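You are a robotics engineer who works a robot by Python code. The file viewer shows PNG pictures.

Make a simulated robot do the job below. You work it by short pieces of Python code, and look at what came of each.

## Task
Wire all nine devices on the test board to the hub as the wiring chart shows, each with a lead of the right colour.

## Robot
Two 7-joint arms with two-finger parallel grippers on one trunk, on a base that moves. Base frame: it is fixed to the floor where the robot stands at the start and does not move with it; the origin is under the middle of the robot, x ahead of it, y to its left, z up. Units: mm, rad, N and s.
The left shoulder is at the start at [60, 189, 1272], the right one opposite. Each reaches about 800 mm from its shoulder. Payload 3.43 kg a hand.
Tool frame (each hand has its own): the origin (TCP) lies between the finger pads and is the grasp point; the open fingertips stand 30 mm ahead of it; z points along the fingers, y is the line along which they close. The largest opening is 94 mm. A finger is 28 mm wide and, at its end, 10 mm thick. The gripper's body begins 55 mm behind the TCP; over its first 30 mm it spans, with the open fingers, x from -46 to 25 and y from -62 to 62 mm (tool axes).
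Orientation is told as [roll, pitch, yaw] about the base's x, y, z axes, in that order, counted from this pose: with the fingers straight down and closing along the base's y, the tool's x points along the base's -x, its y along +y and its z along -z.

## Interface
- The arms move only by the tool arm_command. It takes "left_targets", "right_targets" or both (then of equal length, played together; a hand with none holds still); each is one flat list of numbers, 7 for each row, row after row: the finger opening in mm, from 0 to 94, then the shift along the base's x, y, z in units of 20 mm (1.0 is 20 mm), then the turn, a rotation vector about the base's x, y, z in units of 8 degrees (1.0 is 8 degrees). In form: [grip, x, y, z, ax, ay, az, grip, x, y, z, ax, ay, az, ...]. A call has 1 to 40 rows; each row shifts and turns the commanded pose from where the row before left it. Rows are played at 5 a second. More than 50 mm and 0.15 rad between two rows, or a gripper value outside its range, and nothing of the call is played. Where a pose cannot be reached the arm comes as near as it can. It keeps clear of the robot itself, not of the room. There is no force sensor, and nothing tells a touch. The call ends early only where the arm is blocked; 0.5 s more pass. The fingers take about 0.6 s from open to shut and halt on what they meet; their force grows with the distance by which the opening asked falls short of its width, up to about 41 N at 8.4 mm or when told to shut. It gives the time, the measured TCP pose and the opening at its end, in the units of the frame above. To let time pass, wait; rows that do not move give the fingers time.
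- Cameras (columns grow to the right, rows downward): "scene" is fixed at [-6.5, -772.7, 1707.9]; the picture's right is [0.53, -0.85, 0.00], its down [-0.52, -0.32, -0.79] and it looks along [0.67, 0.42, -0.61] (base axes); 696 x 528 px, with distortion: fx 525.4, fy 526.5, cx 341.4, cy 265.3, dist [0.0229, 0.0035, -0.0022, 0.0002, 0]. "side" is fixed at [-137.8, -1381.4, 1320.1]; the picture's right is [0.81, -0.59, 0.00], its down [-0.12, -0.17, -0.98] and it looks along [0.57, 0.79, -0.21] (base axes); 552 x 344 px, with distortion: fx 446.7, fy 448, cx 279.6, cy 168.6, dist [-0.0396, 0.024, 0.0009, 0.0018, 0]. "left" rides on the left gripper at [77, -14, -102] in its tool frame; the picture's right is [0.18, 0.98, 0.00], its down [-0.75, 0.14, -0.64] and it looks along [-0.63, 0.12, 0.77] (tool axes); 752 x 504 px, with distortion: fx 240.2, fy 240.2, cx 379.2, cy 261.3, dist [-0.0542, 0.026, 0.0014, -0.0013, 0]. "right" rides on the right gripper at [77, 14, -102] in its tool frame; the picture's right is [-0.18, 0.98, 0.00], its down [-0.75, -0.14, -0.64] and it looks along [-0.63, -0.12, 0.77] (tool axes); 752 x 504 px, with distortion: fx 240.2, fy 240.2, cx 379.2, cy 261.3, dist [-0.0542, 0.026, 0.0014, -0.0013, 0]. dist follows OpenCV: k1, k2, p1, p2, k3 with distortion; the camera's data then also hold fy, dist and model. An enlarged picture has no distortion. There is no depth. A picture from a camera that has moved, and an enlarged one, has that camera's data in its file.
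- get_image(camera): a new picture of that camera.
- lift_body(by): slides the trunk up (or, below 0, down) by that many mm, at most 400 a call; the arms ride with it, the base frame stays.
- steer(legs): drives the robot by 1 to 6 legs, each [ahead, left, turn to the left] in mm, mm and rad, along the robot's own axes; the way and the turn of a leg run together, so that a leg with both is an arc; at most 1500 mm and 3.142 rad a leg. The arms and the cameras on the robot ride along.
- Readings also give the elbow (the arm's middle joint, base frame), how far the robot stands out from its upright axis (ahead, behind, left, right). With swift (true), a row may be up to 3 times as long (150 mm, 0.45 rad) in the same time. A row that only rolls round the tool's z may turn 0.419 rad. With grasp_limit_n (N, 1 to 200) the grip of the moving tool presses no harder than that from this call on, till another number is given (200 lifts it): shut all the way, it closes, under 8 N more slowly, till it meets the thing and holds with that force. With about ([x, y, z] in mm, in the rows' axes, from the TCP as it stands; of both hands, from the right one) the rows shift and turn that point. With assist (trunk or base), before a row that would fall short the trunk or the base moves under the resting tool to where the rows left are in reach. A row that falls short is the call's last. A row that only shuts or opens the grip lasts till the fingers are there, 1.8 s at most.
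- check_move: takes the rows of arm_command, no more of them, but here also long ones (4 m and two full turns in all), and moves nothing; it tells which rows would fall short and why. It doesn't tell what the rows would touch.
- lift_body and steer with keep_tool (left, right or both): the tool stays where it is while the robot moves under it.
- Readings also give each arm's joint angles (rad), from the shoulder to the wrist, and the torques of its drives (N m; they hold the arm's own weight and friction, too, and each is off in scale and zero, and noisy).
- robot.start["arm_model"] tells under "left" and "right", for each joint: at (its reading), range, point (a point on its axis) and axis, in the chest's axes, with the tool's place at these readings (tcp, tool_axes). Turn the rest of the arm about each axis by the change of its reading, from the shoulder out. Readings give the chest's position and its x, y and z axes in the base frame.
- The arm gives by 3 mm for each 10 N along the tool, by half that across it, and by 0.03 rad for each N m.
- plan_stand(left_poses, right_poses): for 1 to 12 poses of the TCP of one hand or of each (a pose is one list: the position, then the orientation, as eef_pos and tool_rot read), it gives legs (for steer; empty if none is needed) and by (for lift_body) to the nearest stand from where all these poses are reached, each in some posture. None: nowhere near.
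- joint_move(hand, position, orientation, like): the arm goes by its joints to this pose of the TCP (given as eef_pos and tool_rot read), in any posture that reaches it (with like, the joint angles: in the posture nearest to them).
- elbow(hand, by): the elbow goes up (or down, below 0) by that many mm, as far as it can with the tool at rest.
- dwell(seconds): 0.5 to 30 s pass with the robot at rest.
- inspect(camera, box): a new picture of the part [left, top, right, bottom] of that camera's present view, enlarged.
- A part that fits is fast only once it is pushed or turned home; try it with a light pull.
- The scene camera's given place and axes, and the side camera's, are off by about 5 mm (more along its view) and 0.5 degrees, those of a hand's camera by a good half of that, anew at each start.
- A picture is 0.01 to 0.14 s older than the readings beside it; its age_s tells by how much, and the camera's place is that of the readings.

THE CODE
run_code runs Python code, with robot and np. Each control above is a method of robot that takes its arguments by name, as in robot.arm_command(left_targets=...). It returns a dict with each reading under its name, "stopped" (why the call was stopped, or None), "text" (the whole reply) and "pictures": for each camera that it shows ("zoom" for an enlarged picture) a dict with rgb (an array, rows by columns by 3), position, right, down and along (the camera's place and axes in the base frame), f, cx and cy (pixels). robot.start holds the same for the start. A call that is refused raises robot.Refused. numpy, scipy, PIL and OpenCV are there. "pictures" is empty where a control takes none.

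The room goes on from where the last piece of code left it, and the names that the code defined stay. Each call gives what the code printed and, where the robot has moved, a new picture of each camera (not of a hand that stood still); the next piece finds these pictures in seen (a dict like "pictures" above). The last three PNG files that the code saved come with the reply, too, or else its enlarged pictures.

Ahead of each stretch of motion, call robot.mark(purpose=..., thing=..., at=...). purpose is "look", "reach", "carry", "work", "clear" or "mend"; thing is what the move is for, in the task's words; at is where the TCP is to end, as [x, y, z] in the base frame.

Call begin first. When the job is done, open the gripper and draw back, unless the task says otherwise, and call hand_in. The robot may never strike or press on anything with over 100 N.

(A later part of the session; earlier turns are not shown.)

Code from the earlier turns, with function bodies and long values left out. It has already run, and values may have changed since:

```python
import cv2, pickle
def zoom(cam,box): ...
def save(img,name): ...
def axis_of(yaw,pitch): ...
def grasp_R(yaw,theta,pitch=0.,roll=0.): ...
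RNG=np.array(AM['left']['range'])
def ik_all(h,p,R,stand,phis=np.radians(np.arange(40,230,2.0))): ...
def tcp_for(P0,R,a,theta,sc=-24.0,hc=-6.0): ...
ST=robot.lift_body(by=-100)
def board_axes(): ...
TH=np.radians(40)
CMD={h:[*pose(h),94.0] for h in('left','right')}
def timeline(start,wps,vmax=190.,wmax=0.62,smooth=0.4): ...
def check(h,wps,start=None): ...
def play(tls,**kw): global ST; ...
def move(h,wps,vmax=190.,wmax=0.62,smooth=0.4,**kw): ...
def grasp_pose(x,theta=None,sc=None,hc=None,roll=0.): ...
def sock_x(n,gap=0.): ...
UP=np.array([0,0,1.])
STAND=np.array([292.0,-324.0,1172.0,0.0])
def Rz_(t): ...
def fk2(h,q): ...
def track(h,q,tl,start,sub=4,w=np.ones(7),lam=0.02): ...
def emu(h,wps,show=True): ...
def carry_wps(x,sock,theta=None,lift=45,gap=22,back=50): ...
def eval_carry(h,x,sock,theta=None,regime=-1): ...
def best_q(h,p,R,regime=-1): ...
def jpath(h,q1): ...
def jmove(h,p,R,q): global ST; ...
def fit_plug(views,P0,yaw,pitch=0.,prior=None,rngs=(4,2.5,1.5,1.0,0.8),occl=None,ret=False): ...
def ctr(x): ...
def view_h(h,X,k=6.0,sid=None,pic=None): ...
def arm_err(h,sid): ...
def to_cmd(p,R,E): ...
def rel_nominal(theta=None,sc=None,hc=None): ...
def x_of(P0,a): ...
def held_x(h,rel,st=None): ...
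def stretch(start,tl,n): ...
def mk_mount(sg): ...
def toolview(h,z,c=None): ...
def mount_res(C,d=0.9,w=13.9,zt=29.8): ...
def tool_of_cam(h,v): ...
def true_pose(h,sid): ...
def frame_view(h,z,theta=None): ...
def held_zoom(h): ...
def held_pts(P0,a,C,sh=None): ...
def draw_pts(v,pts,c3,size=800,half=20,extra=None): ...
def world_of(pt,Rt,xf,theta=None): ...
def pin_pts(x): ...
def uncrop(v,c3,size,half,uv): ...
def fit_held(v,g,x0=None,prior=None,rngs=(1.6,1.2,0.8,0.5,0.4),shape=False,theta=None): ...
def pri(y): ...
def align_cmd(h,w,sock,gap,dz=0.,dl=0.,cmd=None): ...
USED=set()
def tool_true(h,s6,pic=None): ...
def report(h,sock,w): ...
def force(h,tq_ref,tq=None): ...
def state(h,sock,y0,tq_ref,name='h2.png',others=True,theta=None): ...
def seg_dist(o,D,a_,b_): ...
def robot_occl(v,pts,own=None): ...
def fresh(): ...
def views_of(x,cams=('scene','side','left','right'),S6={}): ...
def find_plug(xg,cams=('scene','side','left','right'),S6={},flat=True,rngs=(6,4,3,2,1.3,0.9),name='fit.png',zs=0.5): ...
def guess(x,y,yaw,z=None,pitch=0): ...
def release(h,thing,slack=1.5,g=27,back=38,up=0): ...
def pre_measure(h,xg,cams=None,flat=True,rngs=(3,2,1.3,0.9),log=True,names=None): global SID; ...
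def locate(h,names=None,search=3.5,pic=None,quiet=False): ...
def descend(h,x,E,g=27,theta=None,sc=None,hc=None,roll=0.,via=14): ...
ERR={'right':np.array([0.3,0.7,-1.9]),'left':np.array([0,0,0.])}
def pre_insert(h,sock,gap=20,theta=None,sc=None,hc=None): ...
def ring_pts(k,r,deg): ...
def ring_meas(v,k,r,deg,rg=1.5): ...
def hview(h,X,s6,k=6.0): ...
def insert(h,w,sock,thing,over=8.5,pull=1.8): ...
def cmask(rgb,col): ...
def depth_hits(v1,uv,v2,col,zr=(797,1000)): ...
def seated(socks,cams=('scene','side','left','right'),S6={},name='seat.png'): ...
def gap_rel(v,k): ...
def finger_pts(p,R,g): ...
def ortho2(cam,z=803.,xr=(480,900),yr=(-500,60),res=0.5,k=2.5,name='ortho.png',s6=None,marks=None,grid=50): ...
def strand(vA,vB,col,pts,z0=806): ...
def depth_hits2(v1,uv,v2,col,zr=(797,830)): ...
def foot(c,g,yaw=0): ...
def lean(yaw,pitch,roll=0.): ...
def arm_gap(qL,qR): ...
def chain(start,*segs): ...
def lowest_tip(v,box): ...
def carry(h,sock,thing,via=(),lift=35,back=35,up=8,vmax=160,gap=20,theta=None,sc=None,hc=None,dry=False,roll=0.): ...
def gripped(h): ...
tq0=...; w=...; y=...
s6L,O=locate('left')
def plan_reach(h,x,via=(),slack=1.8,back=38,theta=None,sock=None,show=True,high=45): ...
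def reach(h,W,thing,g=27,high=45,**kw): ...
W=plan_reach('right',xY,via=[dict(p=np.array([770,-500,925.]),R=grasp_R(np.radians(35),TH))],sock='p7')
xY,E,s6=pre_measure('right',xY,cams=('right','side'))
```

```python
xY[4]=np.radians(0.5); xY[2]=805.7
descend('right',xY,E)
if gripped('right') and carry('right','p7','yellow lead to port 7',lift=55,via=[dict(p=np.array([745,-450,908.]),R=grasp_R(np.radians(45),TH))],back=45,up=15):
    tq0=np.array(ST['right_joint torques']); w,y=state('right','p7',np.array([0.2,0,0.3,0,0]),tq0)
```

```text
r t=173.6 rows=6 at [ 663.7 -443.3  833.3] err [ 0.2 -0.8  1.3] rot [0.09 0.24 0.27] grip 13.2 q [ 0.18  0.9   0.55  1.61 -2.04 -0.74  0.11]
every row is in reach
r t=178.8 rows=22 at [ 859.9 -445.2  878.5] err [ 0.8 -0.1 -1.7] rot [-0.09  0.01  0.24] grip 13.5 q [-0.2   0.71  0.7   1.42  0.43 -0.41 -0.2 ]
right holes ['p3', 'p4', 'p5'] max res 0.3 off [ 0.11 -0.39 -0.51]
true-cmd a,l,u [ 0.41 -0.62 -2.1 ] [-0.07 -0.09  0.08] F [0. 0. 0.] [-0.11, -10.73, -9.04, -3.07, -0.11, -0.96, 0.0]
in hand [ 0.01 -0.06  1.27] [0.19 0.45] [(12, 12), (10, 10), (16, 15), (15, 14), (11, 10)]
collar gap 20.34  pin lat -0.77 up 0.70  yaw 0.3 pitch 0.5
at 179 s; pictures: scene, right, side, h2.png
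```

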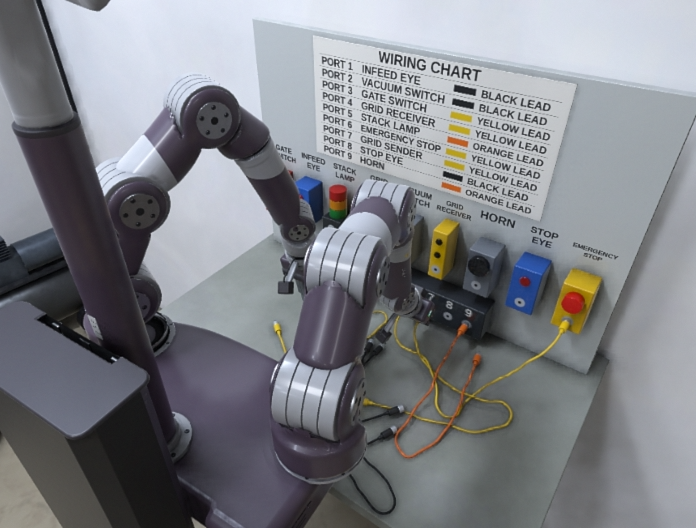

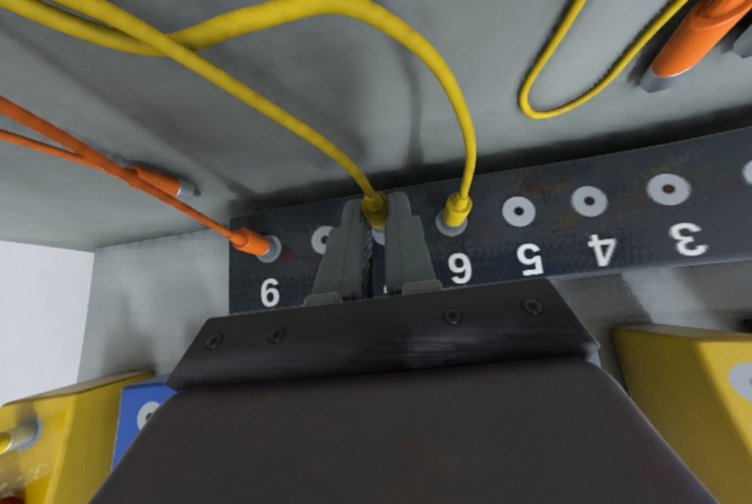

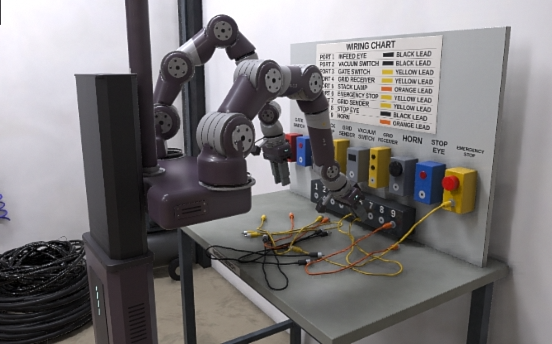

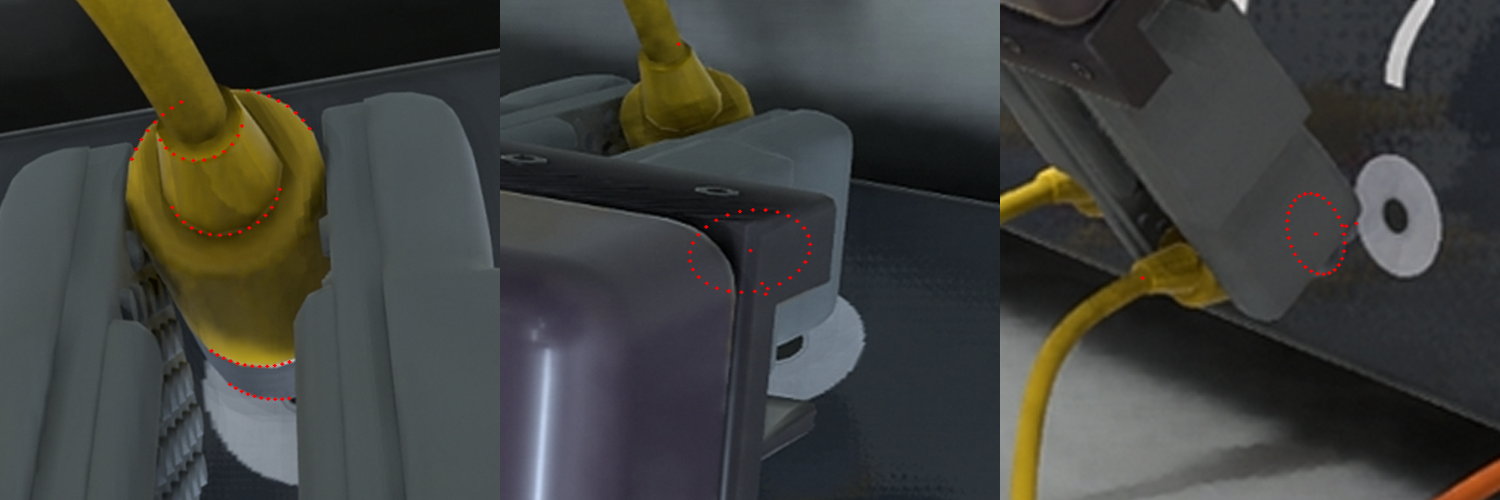

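```python
insert('right',w,'p7','yellow lead into port 7',over=9.5,pull=2.0)
w2,y3=state('right','p7',y,tq0,others=False)
USED.add('p7')
import inspect as _ins
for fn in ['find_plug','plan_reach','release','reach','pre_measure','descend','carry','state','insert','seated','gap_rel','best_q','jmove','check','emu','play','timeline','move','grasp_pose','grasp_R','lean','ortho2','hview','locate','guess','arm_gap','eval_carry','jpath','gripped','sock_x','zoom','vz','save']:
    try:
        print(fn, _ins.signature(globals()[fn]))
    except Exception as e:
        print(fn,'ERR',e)
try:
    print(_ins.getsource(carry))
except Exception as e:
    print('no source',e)
```

```text
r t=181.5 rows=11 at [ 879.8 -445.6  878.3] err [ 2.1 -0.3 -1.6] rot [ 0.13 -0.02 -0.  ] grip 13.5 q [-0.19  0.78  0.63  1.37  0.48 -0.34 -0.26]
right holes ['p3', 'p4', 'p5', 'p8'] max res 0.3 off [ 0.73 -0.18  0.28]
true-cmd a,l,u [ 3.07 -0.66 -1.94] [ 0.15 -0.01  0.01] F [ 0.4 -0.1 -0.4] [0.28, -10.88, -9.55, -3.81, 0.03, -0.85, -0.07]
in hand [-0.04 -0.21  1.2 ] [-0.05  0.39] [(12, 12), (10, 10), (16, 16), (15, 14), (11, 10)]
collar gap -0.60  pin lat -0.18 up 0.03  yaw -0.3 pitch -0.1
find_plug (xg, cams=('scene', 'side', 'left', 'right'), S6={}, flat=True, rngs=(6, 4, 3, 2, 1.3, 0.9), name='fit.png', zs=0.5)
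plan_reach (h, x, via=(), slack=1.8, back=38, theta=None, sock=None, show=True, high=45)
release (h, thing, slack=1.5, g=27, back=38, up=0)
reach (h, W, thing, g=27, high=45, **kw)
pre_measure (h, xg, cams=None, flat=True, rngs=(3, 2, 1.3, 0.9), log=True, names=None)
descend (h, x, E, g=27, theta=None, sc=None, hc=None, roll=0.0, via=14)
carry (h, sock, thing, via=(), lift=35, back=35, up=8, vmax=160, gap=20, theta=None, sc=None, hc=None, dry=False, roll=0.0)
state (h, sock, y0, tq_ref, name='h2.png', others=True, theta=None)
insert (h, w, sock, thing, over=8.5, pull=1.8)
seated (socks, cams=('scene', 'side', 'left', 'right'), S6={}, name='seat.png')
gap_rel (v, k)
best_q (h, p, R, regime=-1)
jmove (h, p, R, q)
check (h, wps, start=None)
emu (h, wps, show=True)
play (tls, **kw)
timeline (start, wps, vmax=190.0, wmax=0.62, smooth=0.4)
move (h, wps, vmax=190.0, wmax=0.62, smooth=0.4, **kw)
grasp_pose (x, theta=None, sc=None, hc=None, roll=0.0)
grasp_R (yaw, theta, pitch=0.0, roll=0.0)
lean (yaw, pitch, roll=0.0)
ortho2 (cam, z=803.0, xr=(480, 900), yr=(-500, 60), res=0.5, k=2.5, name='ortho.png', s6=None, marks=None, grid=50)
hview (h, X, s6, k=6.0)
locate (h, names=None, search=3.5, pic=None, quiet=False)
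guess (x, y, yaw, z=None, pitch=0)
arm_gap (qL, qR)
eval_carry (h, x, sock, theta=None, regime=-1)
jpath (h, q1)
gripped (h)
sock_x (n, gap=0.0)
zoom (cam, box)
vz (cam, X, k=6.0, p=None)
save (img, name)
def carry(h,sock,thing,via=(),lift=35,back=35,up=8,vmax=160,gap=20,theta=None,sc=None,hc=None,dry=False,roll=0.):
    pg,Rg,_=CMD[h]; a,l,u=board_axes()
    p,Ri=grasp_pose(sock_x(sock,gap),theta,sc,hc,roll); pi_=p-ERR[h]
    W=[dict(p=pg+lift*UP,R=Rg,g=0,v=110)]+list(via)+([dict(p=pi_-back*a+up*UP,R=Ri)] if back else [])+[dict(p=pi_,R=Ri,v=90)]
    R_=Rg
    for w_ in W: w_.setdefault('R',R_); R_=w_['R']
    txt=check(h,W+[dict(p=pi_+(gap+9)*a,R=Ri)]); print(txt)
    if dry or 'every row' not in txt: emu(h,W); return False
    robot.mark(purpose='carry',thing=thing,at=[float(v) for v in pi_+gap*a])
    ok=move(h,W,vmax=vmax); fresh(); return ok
at 182 s; pictures: scene, right, side, h2.png
```

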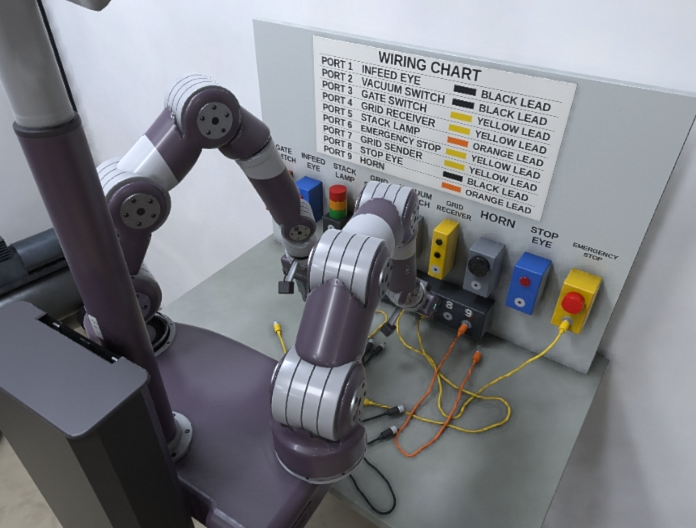

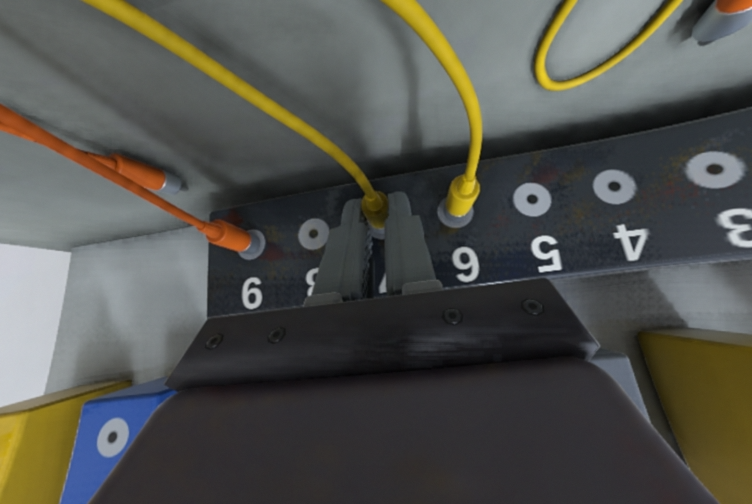

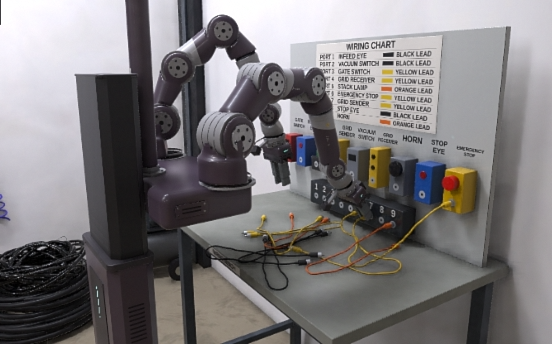

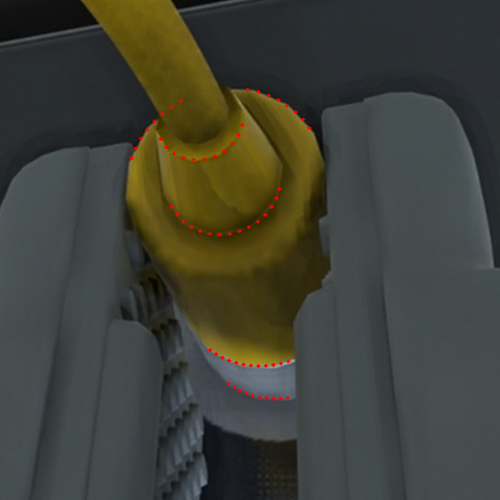

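```python
fresh()
ortho2('left',xr=(480,930),yr=(-560,-40),res=0.5,name='oL.png')
ortho2('side',xr=(420,930),yr=(-760,-40),res=0.7,k=4,name='oS.png')
save(seen['left']['rgb'],'left.png')
```

```text
at 182 s; pictures: oL.png, oS.png, left.png
```

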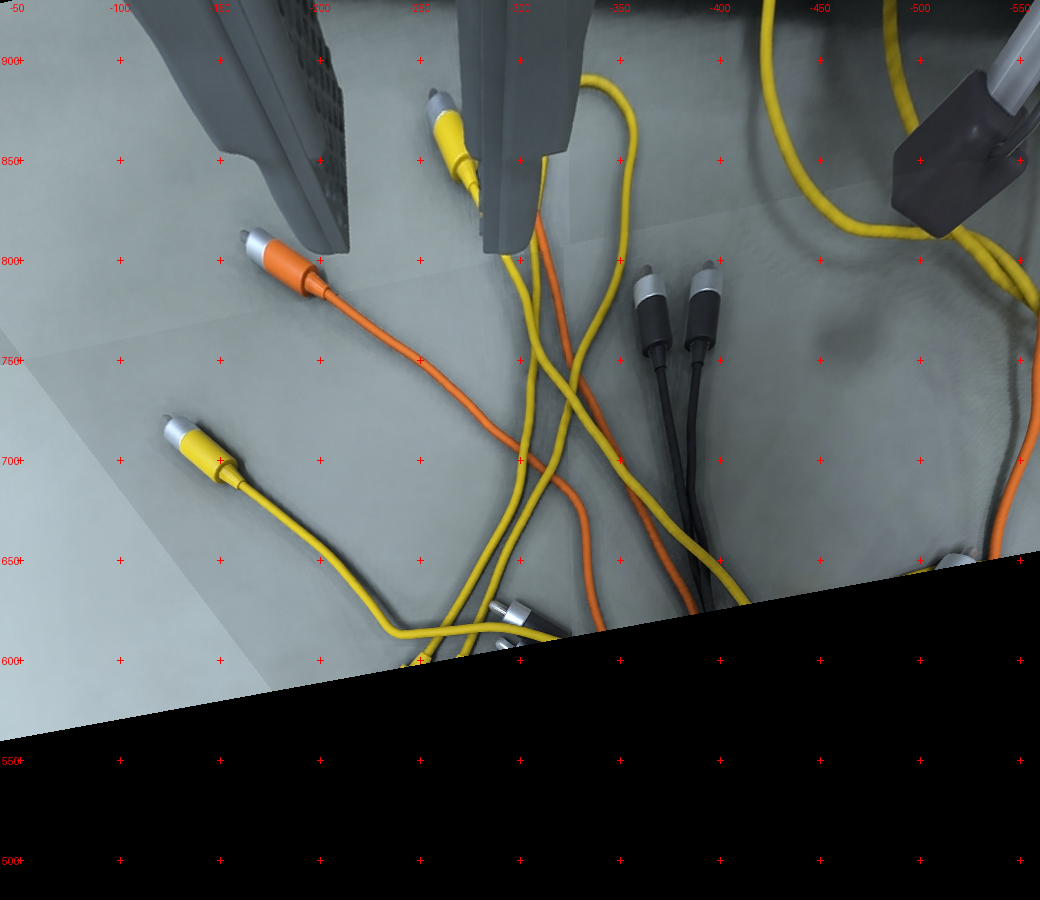

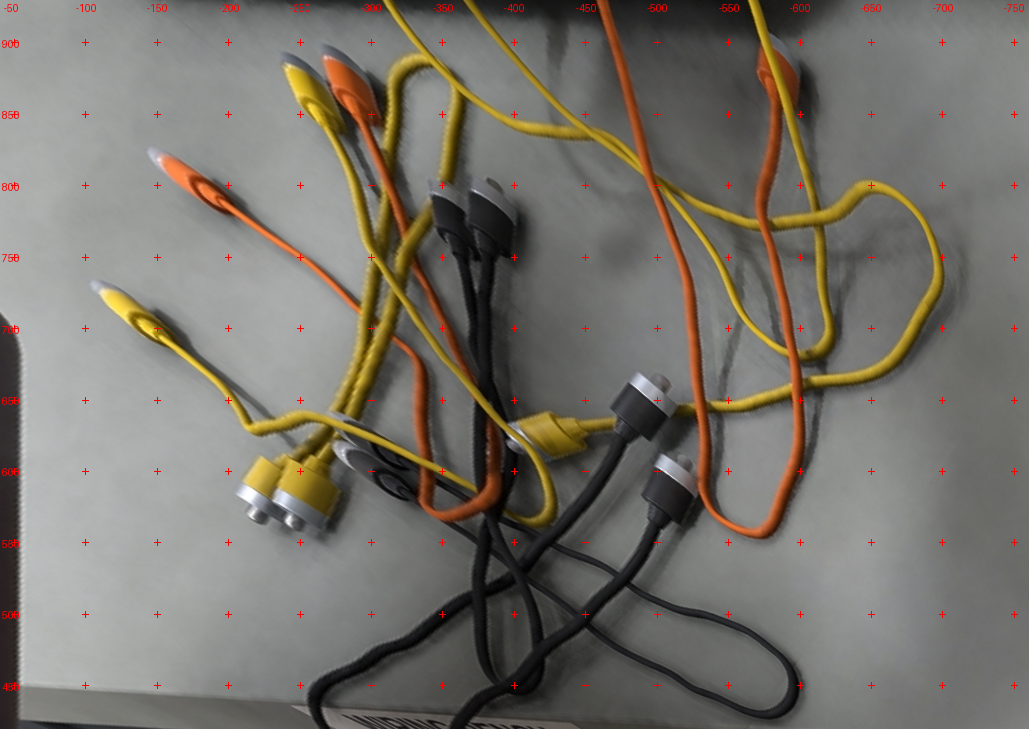

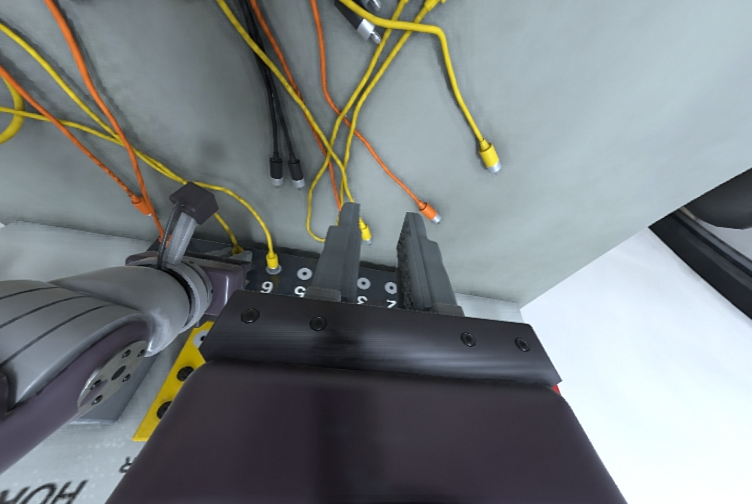

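```python
sR,O=locate('right'); sL,O=locate('left')
xO1b=find_plug(guess(872,-286,18),S6={'right':sR,'left':sL},name='f1.png')
xY4b=find_plug(guess(875,-260,20),S6={'right':sR,'left':sL},name='f2.png')
def gap_between(x1,x2):
    a1=axis_of(x1[3],0); l1=np.array([-a1[1],a1[0],0]); a2=axis_of(x2[3],0)
    return [(round(float((x2[:3]-s*a2-x1[:3])@a1),1),round(float((x2[:3]-s*a2-x1[:3])@l1),1)) for s in(0,16,32,42)]
print(gap_between(xO1b,xY4b))
for h in('left','right'):
    for x_,s_ in((xO1b,'p5'),(xY4b,'p4')):
        r=eval_carry(h,x_,s_)
        print(h,s_,None if r is None else (np.round(r[0],2),round(r[2],2),np.round(r[1][-1],2)))
save(seen['right']['rgb'],'right.png')
```

```text
right holes ['p3', 'p4', 'p5', 'p8'] max res 0.3 off [ 0.73 -0.18  0.28]
left holes ['p3'] max res 0.1 off [-0.15  0.27 -0.21]
plug front [ 871.93 -287.12  804.22] centre [ 857.72 -294.33  805.67] yaw/pitch [26.88 -5.2 ] (52, 0.87) ['side']
plug front [ 873.15 -259.18  805.54] centre [ 858.46 -265.52  805.36] yaw/pitch [23.35  0.66] (99, 0.94) ['side', 'left']
[(13.7, 24.4), (-2.2, 25.4), (-18.2, 26.3), (-28.2, 27.0)]
left p5 (array([-0.52,  0.97,  0.63,  1.06,  1.79, -0.51, -0.93]), np.float64(0.64), array([-0.47,  0.86,  0.69,  1.  ,  1.3 , -0.27, -0.96,  0.  ,  0.  ]))
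left p4 (array([-0.48,  0.97,  0.6 ,  1.23,  1.32, -0.55, -0.53]), np.float64(0.82), array([-0.37,  0.86,  0.61,  1.18,  0.84, -0.27, -0.58,  0.  ,  0.  ]))
right p5 (array([-0.39,  0.91,  0.63,  1.21, -0.21, -0.23,  0.14]), np.float64(0.86), array([-0.39,  0.95,  0.41,  1.33,  0.99, -0.35, -0.6 ,  0.  ,  0.  ]))
right p4 (array([-0.47,  0.95,  0.64,  1.21,  0.11, -0.36, -0.06]), np.float64(0.69), array([-0.49,  1.08,  0.24,  1.32,  1.26, -0.36, -0.81,  0.  ,  0.  ]))
at 182 s; pictures: f1.png, f2.png, right.png
```

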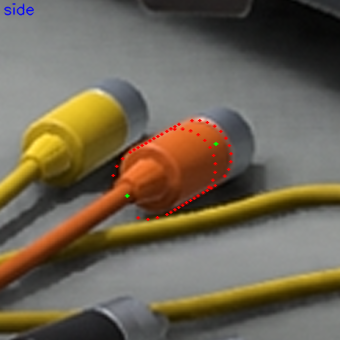

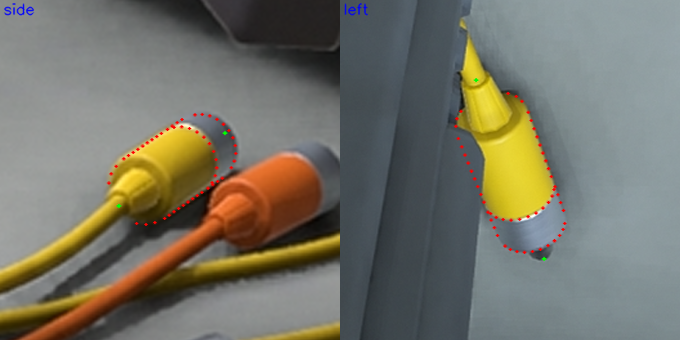

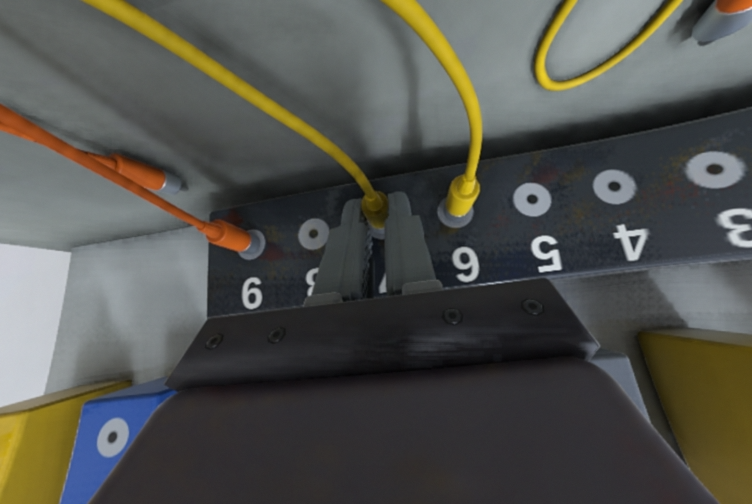

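```python
jobs=[('K3a',guess(788,-363,5),'p2'),('Y4a',guess(717,-127,48),'receiver'),('Y3a',guess(560,-228,165),'p3'),('K3b',guess(790,-391,-8),'vacuum'),('Y1b',guess(615,-415,103),'sender'),('K1b',guess(595,-522,-25),'p1'),('O1a',guess(808,-167,53),'stack'),('K2b',guess(605,-295,68),'p8'),('K1a',guess(650,-515,-40),'infeed'),('O2a',guess(870,-600,0),'horn'),('K2a',guess(622,-286,65),'stopeye'),('Y3b',guess(560,-250,165),'gate')]
for n_,x_,s_ in jobs:
    for h in('left','right'):
        try: r=eval_carry(h,x_,s_)
        except Exception as e: r=None; print(e)
        print(n_,s_,h,None if r is None else (np.round(r[0],2).tolist(),round(float(r[2]),2),np.round(r[1][-1],2).tolist(),np.round(r[1][:,7].max(),1)))
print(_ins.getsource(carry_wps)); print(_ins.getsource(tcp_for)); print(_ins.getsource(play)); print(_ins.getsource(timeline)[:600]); print(RNG)
```

```text
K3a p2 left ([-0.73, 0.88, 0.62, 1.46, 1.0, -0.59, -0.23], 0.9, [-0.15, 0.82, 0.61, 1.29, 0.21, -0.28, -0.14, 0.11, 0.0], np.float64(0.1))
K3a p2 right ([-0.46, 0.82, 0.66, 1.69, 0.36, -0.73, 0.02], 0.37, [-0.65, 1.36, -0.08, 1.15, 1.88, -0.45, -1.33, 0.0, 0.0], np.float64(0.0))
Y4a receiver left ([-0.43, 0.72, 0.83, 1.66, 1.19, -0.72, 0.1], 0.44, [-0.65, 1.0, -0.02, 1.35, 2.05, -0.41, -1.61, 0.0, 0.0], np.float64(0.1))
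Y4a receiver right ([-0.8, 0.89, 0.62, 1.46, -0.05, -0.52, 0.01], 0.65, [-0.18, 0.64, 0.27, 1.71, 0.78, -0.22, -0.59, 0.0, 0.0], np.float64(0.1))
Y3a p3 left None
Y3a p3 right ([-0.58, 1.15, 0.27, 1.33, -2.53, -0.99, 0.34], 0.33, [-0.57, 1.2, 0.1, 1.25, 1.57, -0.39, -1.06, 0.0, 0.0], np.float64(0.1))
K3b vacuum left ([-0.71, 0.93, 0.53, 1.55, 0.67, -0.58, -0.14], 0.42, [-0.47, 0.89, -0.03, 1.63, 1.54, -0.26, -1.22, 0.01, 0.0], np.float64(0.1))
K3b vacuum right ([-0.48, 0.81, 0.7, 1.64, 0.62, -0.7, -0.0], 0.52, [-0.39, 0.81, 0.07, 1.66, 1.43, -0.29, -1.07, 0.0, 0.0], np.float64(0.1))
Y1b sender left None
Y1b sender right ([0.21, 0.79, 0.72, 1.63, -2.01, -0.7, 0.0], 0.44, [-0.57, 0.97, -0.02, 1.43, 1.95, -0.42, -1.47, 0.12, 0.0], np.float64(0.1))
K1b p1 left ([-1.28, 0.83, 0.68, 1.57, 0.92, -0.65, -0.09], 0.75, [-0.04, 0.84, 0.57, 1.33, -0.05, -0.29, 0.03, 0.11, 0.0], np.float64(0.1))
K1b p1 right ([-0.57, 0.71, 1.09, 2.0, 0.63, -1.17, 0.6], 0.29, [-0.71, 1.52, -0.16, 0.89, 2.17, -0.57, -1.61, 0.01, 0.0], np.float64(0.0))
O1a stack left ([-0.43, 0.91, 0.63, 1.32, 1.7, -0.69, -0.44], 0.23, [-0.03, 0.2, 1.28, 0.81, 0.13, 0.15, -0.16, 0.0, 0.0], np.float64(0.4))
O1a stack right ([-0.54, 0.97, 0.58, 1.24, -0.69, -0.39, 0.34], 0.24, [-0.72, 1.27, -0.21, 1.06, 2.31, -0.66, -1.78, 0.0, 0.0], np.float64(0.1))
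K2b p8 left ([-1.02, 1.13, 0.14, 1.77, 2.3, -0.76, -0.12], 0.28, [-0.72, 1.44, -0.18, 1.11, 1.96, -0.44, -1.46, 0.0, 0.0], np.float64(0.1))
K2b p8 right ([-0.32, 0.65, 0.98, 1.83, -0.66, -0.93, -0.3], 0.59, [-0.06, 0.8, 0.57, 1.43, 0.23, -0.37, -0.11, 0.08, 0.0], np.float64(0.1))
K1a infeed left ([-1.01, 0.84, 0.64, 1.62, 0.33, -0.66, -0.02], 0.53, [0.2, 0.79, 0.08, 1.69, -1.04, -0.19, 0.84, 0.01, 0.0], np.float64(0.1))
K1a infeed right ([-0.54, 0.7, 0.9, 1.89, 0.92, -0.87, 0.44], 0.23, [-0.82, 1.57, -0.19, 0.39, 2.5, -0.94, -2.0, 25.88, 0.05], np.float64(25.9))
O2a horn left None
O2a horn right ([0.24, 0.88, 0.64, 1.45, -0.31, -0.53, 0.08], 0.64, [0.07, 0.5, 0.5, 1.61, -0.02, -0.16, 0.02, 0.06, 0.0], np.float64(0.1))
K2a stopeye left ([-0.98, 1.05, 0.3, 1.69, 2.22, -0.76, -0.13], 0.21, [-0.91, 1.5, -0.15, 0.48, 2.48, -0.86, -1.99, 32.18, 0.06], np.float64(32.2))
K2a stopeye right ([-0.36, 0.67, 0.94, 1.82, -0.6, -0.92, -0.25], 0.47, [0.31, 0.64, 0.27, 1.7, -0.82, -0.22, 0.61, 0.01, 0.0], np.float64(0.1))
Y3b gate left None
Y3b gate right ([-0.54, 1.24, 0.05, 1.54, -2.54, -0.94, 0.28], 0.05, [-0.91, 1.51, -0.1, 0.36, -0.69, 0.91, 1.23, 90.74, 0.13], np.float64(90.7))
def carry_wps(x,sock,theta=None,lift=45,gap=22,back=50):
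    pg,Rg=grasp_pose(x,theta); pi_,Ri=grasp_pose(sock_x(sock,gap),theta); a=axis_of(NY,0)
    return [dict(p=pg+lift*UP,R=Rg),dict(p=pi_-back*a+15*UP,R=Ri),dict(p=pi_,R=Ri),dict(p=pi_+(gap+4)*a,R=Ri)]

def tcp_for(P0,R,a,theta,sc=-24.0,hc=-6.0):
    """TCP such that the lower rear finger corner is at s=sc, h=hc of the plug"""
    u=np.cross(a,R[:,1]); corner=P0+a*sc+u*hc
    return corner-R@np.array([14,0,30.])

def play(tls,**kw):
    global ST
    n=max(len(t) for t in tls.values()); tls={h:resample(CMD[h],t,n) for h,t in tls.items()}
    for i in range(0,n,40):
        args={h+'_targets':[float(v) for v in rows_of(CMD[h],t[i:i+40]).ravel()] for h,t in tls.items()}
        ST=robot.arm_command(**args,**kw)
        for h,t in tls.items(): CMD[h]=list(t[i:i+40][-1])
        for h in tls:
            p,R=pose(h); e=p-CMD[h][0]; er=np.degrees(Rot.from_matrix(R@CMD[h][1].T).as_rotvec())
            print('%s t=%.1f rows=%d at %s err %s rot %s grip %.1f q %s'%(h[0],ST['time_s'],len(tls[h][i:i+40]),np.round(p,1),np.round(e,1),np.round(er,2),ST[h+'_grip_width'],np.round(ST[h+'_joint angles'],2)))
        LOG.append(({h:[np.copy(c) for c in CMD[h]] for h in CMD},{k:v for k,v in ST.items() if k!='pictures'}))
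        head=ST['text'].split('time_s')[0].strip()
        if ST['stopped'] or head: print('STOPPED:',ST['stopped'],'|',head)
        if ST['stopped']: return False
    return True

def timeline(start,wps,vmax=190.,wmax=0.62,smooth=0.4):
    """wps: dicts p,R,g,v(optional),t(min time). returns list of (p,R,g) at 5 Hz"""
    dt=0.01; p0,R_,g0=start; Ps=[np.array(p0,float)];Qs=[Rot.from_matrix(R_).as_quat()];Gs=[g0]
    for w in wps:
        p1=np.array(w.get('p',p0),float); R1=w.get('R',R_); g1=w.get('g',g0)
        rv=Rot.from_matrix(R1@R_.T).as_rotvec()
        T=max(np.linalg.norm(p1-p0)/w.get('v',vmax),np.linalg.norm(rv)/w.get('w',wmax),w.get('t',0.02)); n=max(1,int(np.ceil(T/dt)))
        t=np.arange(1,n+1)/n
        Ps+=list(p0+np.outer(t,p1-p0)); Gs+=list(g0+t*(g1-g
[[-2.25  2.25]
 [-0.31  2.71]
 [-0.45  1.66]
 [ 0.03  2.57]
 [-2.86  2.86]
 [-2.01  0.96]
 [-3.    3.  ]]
at 182 s; pictures: none, as the robot has not moved
```

```python
print(np.round(ST['left_joint angles'],2))
for p_,R_ in (((660,20,980),lean(-50,15)),((680,20,970),lean(-45,25)),((700,30,960),lean(-40,30)),((660,20,980),lean(-60,5))):
    Q=ik_all('left',np.array(p_,float),R_,STAND)
    for rg in(-1,1):
        Qr=Q[(np.sign(Q[:,5])==rg)&(Q[:,2]>-0.1)]
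        print(p_,rg,np.round(Qr[Qr[:,7].argmax()],2) if len(Qr) else None)
pP=np.array([680,20,970.]); RP=lean(-45,25); qP=best_q('left',pP,RP); jpath('left',qP)
emu('left',[dict(p=np.array([660,20,980.]),R=lean(-60,5))])
```

```text
[-0.42  0.34  0.36  2.04 -0.38  0.23  0.78]
(660, 20, 980) -1 [ 0.54  0.26  0.47  2.06 -2.31 -0.18  0.92  0.51]
(660, 20, 980) 1 [ 0.54  0.26  0.47  2.06  0.83  0.18 -2.22  0.51]
(680, 20, 970) -1 [ 0.57  0.24  0.61  2.02 -1.18 -0.25 -0.14  0.55]
(680, 20, 970) 1 [ 0.57 -0.04  1.03  1.73  1.38  0.23 -2.69  0.27]
(700, 30, 960) -1 [ 0.59  0.32  0.61  1.98 -0.96 -0.35 -0.29  0.59]
(700, 30, 960) 1 [0.59 0.51 0.28 2.18 2.32 0.39 2.7  0.3 ]
(660, 20, 980) -1 None
(660, 20, 980) 1 [ 0.49  0.27  0.53  1.89  0.11  0.38 -1.64  0.58]
  tcp [ 687. -266.  988.] cam [ 590. -265. 1072.] wrist [ 643. -265. 1189.] elbow [ 515. -208. 1423.]
  tcp [ 710. -213.  985.] cam [ 609. -204. 1064.] wrist [ 656. -214. 1183.] elbow [ 525. -180. 1420.]
  tcp [ 723. -160.  983.] cam [ 620. -142. 1057.] wrist [ 660. -163. 1178.] elbow [ 530. -151. 1417.]
  tcp [ 725. -108.  980.] cam [ 623.  -81. 1051.] wrist [ 655. -112. 1172.] elbow [ 531. -121. 1415.]
  tcp [718. -60. 977.] cam [ 618.  -24. 1047.] wrist [ 642.  -64. 1167.] elbow [ 526.  -92. 1412.]
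  tcp [703. -17. 973.] cam [ 606.   29. 1043.] wrist [ 621.  -20. 1161.] elbow [ 516.  -64. 1409.]
  tcp [680.  20. 970.] cam [ 588.   74. 1039.] wrist [ 593.   20. 1156.] elbow [ 502.  -38. 1406.]
    [ 0.49  0.42  0.27  2.06  0.13  0.33 -1.65  0.    0.  ] phi 157
at 182 s; pictures: none, as the robot has not moved
```

```python
robot.mark(purpose='clear',thing='left hand away from the leads',at=[float(v) for v in pP])
jmove('left',pP,RP,qP)
ERR['left']=np.array([0,0,-1.])
xO1b_g=xO1b.copy(); xO1b_g[3]=np.radians(24)
W=plan_reach('right',xO1b_g,via=[dict(p=np.array([840,-360,905.]),R=grasp_R(np.radians(12),TH))],sock='p5')
```

```text
None |  t 183.4 err [ 0.5  0.9 -0.6] [-0.17 -0.12  0.08] q [ 0.58  0.21  0.65  2.   -1.2  -0.25 -0.12]
every row is in reach
    [-0.2   0.64  0.66  1.49  0.5  -0.36 -0.26  0.    0.  ] phi 160
    [-0.33  0.62  0.72  1.45  0.23 -0.35 -0.12  0.    0.  ] phi 160
    [-0.4   0.76  0.66  1.29 -0.05 -0.17  0.04  0.01  0.  ] phi 155
    [-0.4   0.9   0.66  1.2  -0.04 -0.22  0.03  0.    0.  ] phi 158
    [-0.4   0.77  0.65  1.28 -0.05 -0.17  0.04  0.1   0.  ] phi 155
    [-0.48  0.7   0.62  1.54  0.82 -0.47 -0.33  0.    0.  ] phi 164
    [-0.42  0.87  0.5   1.39  0.89 -0.39 -0.47  0.09  0.  ] phi 158
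    [-0.39  0.95  0.4   1.34  0.99 -0.35 -0.6   0.    0.  ] phi 154
at 183 s; pictures: scene, left, side
```

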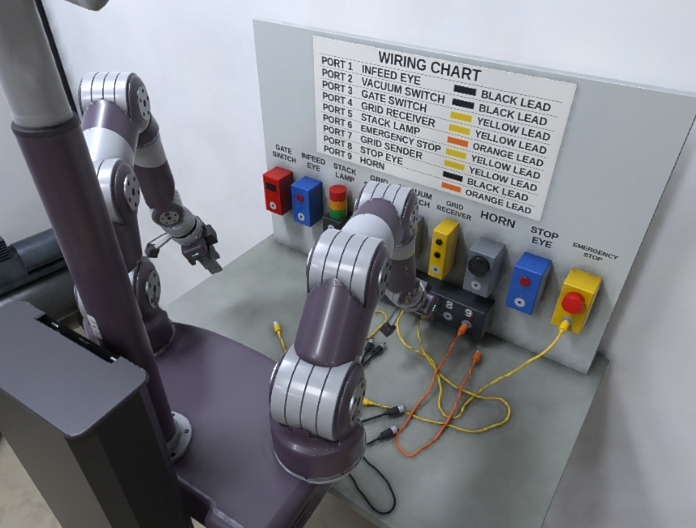

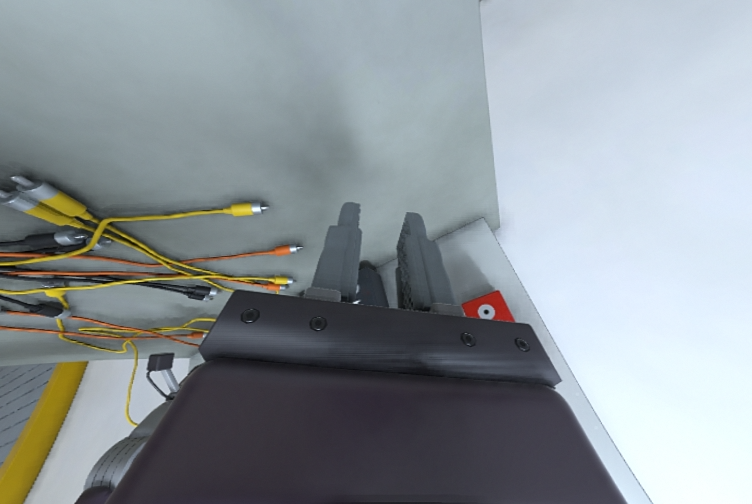

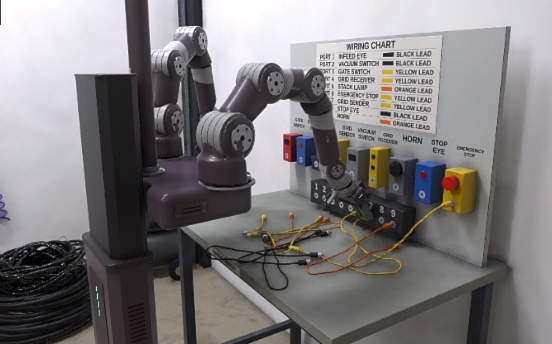

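```python
release('right','yellow lead in port 7',slack=1.8)
reach('right',W,'orange lead',g=24)
x,E,s6=pre_measure('right',xO1b,cams=('right','side'),flat=False)
xY4b=find_plug(xY4b,cams=('right','side'),S6={'right':s6},name='f2.png',rngs=(3,2,1.3,0.9))
print(gap_between(x,xY4b))
ortho2('right',z=803,xr=(760,910),yr=(-380,-220),res=0.2,k=3,s6=s6,grid=20)
```

```text
r t=184.8 rows=5 at [ 856.6 -444.   908.5] err [ 1.2 -0.2 -0.8] rot [ 0.04 -0.08  0.04] grip 27.5 q [-0.2   0.63  0.67  1.5   0.48 -0.37 -0.25]
r t=187.3 rows=7 at [ 843.6 -301.3  879.5] err [ 1.3 -1.2  0.1] rot [0.03 0.17 0.13] grip 24.3 q [-0.4   0.76  0.66  1.29 -0.07 -0.17  0.05]
right holes ['p1', 'p5'] max res 0.2 off [0.82 0.49 0.18]
true-cmd [ 2.46 -0.57 -1.05] [-0.    0.03  0.05] read-cmd [ 1.32 -1.23  0.12]
plug front [ 869.81 -290.34  805.46] centre [ 854.71 -295.6   806.08] yaw/pitch [19.2  -2.23] (98, 0.83) ['right', 'side']
plug front [ 873.75 -259.12  805.61] centre [ 859.05 -265.45  805.57] yaw/pitch [23.28  0.16] (107, 0.92) ['right', 'side']
[(14.0, 28.2), (-2.0, 27.0), (-17.9, 25.9), (-27.9, 25.2)]
at 187 s; pictures: scene, right, side, fit.png, f2.png, ortho.png
```

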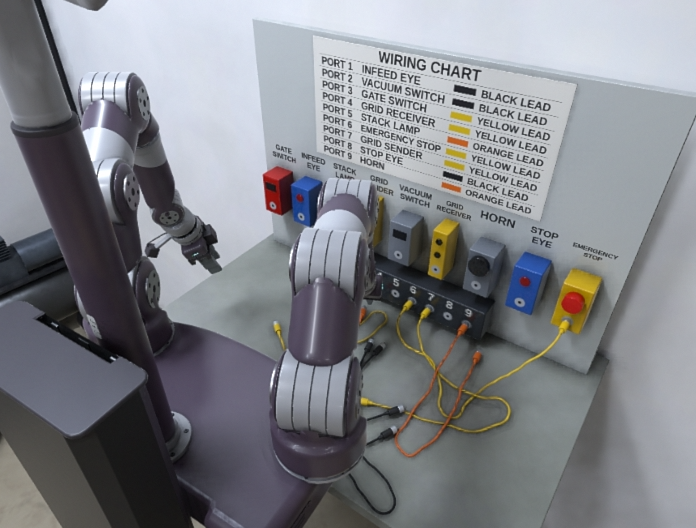

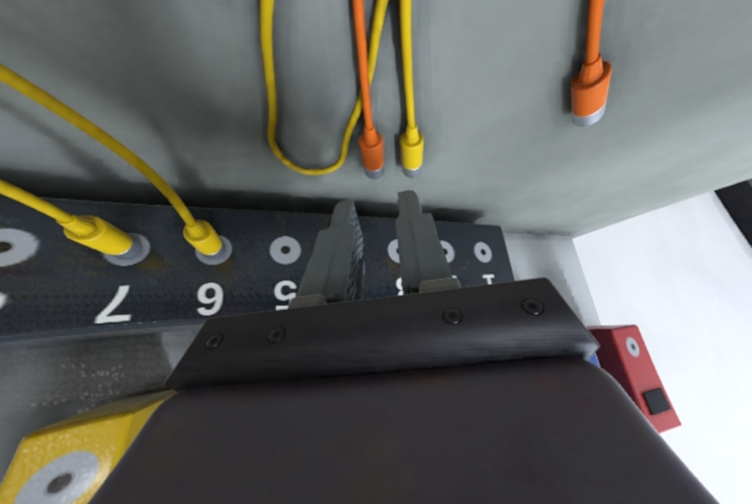

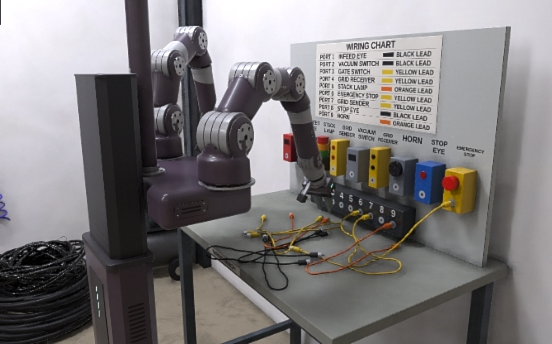

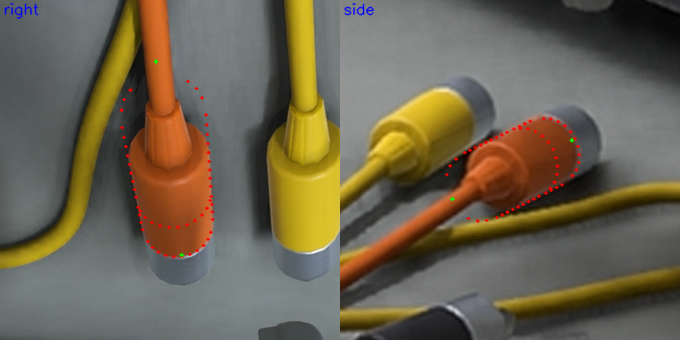

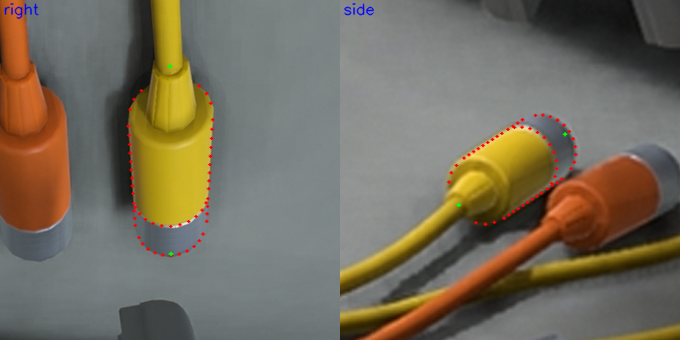

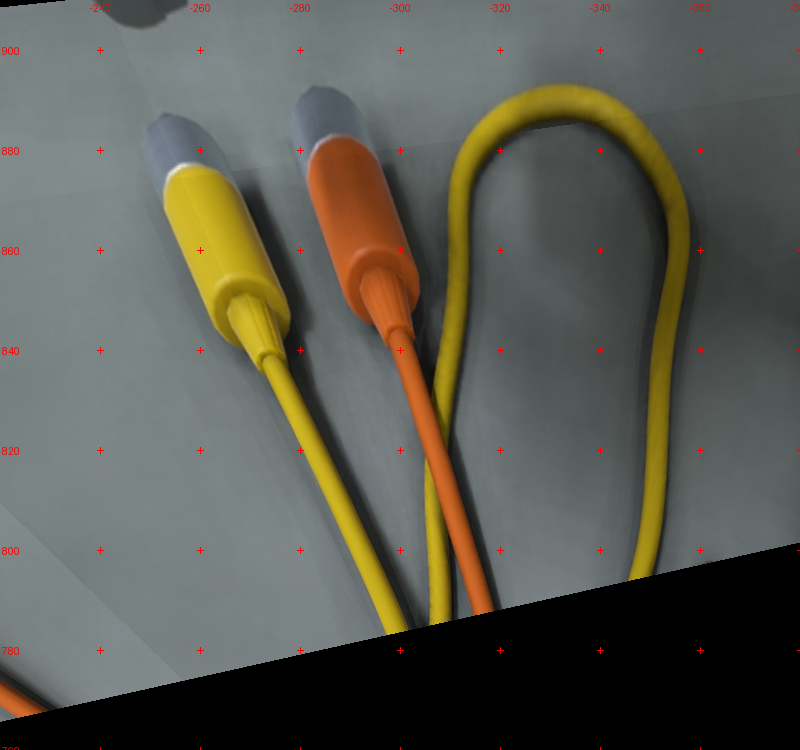

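```python
xg=x.copy(); xg[:3]+=8*axis_of(x[3],0); xg[4]=0
x=find_plug(xg,cams=('right','side'),S6={'right':s6},flat=False,rngs=(3,2,1.3,0.9))
print(gap_between(x,xY4b))
a1=axis_of(x[3],0); l1=np.array([-a1[1],a1[0],0])
for q_ in[(880,-314),(870,-311.5),(860,-311.5),(850,-311.5),(840,-310)]:
    d=np.array([*q_,803])-x[:3]; print(q_,round(d@a1,1),round(d@l1,1))
```

```text
plug front [ 879.05 -287.22  805.52] centre [ 863.92 -292.41  805.73] yaw/pitch [18.91 -0.76] (108, 0.91) ['right', 'side']
[(4.1, 28.3), (-11.9, 27.1), (-27.8, 25.9), (-37.8, 25.1)]
(880, -314) -7.8 -25.6
(870, -311.5) -16.4 -20.0
(860, -311.5) -25.9 -16.8
(850, -311.5) -35.4 -13.6
(840, -310) -44.3 -8.9
at 187 s; pictures: fit.png
```

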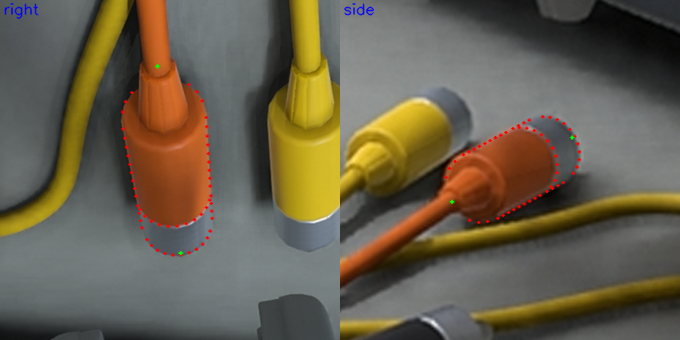

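```python
CMD['right'][2]=19.5
descend('right',x,E,g=19.5,hc=-5.0,roll=-0.09)
fresh(); print(gripped('right'))
s6,O=locate('right'); pt,Rt=tool_true('right',s6); print(pt-grasp_pose(x,hc=-5.0,roll=-0.09)[0])
save(held_zoom('right')['rgb'],'held.png')
carry('right','p5','orange lead to port 5',hc=-5.0,lift=40,back=0,dry=True,via=[dict(p=grasp_pose(sock_x('p5',32),hc=-5.0)[0]+np.array([0,18,2]),R=grasp_R(np.radians(2),TH))])
```

```text
r t=189.1 rows=6 at [ 845.2 -296.   835.1] err [ 1.3 -0.7  1.2] rot [-0.16 -0.07  0.05] grip 13.0 q [-0.48  0.92  0.63  1.24  0.46 -0.37 -0.38]
True
right holes ['p8'] max res 0.1 off [ 0.04  0.07 -0.56]
[-0.34 -0.35  0.31]
every row is in reach
    [-0.47  0.82  0.61  1.33  0.51 -0.33 -0.43  0.    0.  ] phi 158
    [-0.44  0.82  0.57  1.38  0.77 -0.38 -0.42  0.07  0.  ] phi 158
    [-0.42  0.86  0.5   1.38  0.91 -0.39 -0.49  0.    0.  ] phi 157
at 191 s; pictures: scene, right, side, held.png
```

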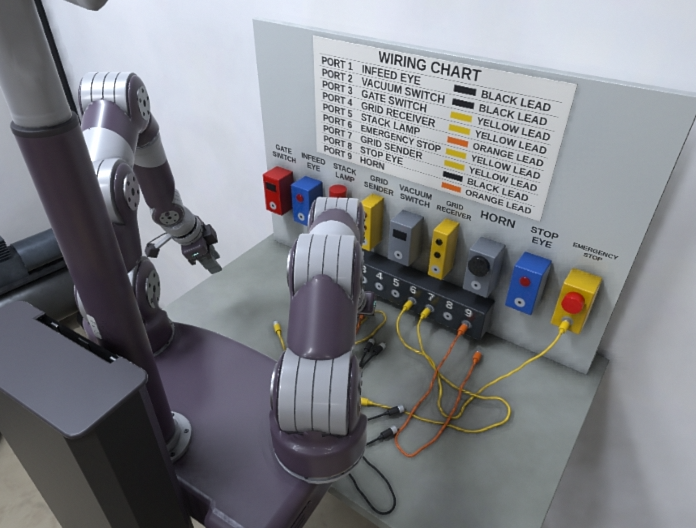

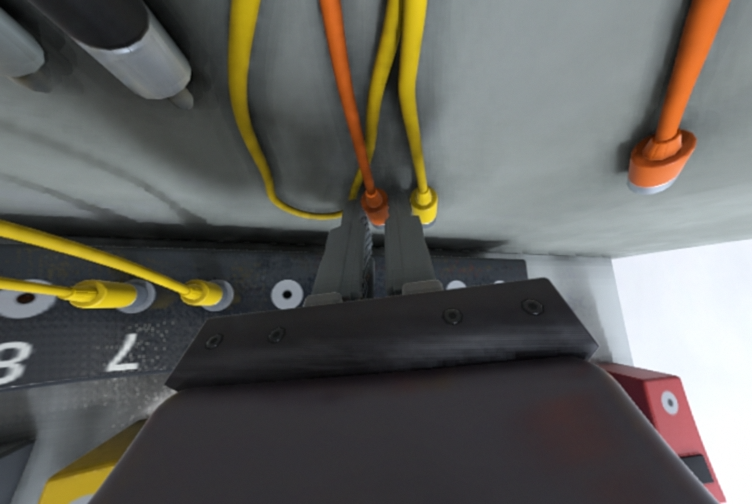

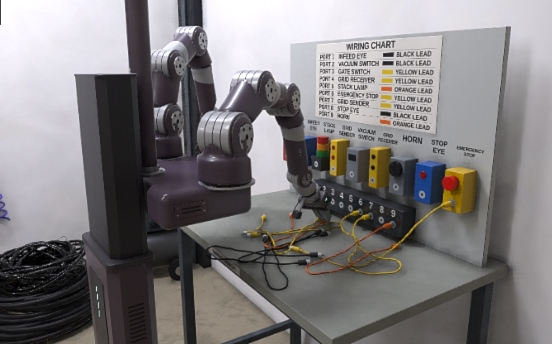

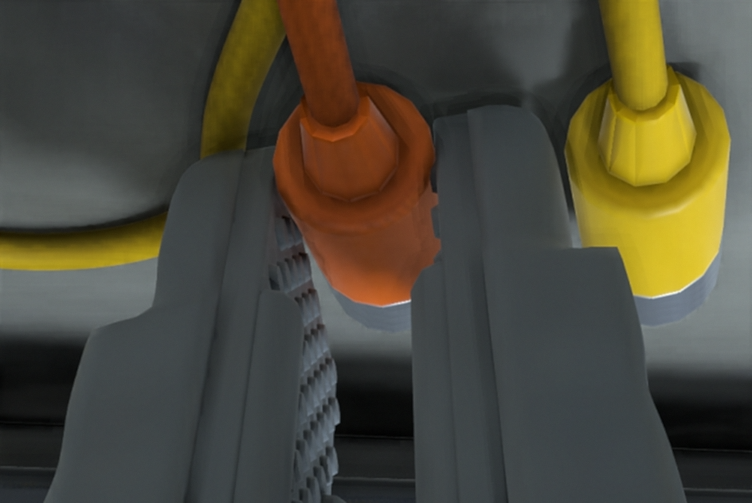

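```python
carry('right','p5','orange lead to port 5',hc=-5.0,lift=40,back=0,via=[dict(p=grasp_pose(sock_x('p5',32),hc=-5.0)[0]+np.array([0,18,2]),R=grasp_R(np.radians(2),TH))])
tq0=np.array(ST['right_joint torques'])
w,y=state('right','p5',np.array([0.2,0,-0.7,0,0]),tq0)
```

```text
every row is in reach
r t=192.8 rows=8 at [ 865.6 -349.3  881.4] err [ 0.7 -0.1 -0.1] rot [-0.09  0.01  0.06] grip 13.0 q [-0.42  0.86  0.51  1.39  0.91 -0.39 -0.49]
right holes ['p1', 'p2', 'p3', 'p4', 'p8', 'stopeye'] max res 0.5 off [-0.1   0.52 -0.34]
true-cmd a,l,u [ 1.84  1.15 -1.73] [-0.1  -0.05 -0.01] F [0. 0. 0.] [-0.33, -11.1, -9.87, -3.54, -0.08, -0.83, -0.06]
in hand [ 0.27 -0.23 -1.58] [-0.21 -0.79] [(12, 12), (10, 10), (16, 14), (15, 11), (11, 9)]
collar gap 18.65  pin lat 0.67 up -0.78  yaw -0.2 pitch -0.7
at 194 s; pictures: scene, right, side, h2.png
```

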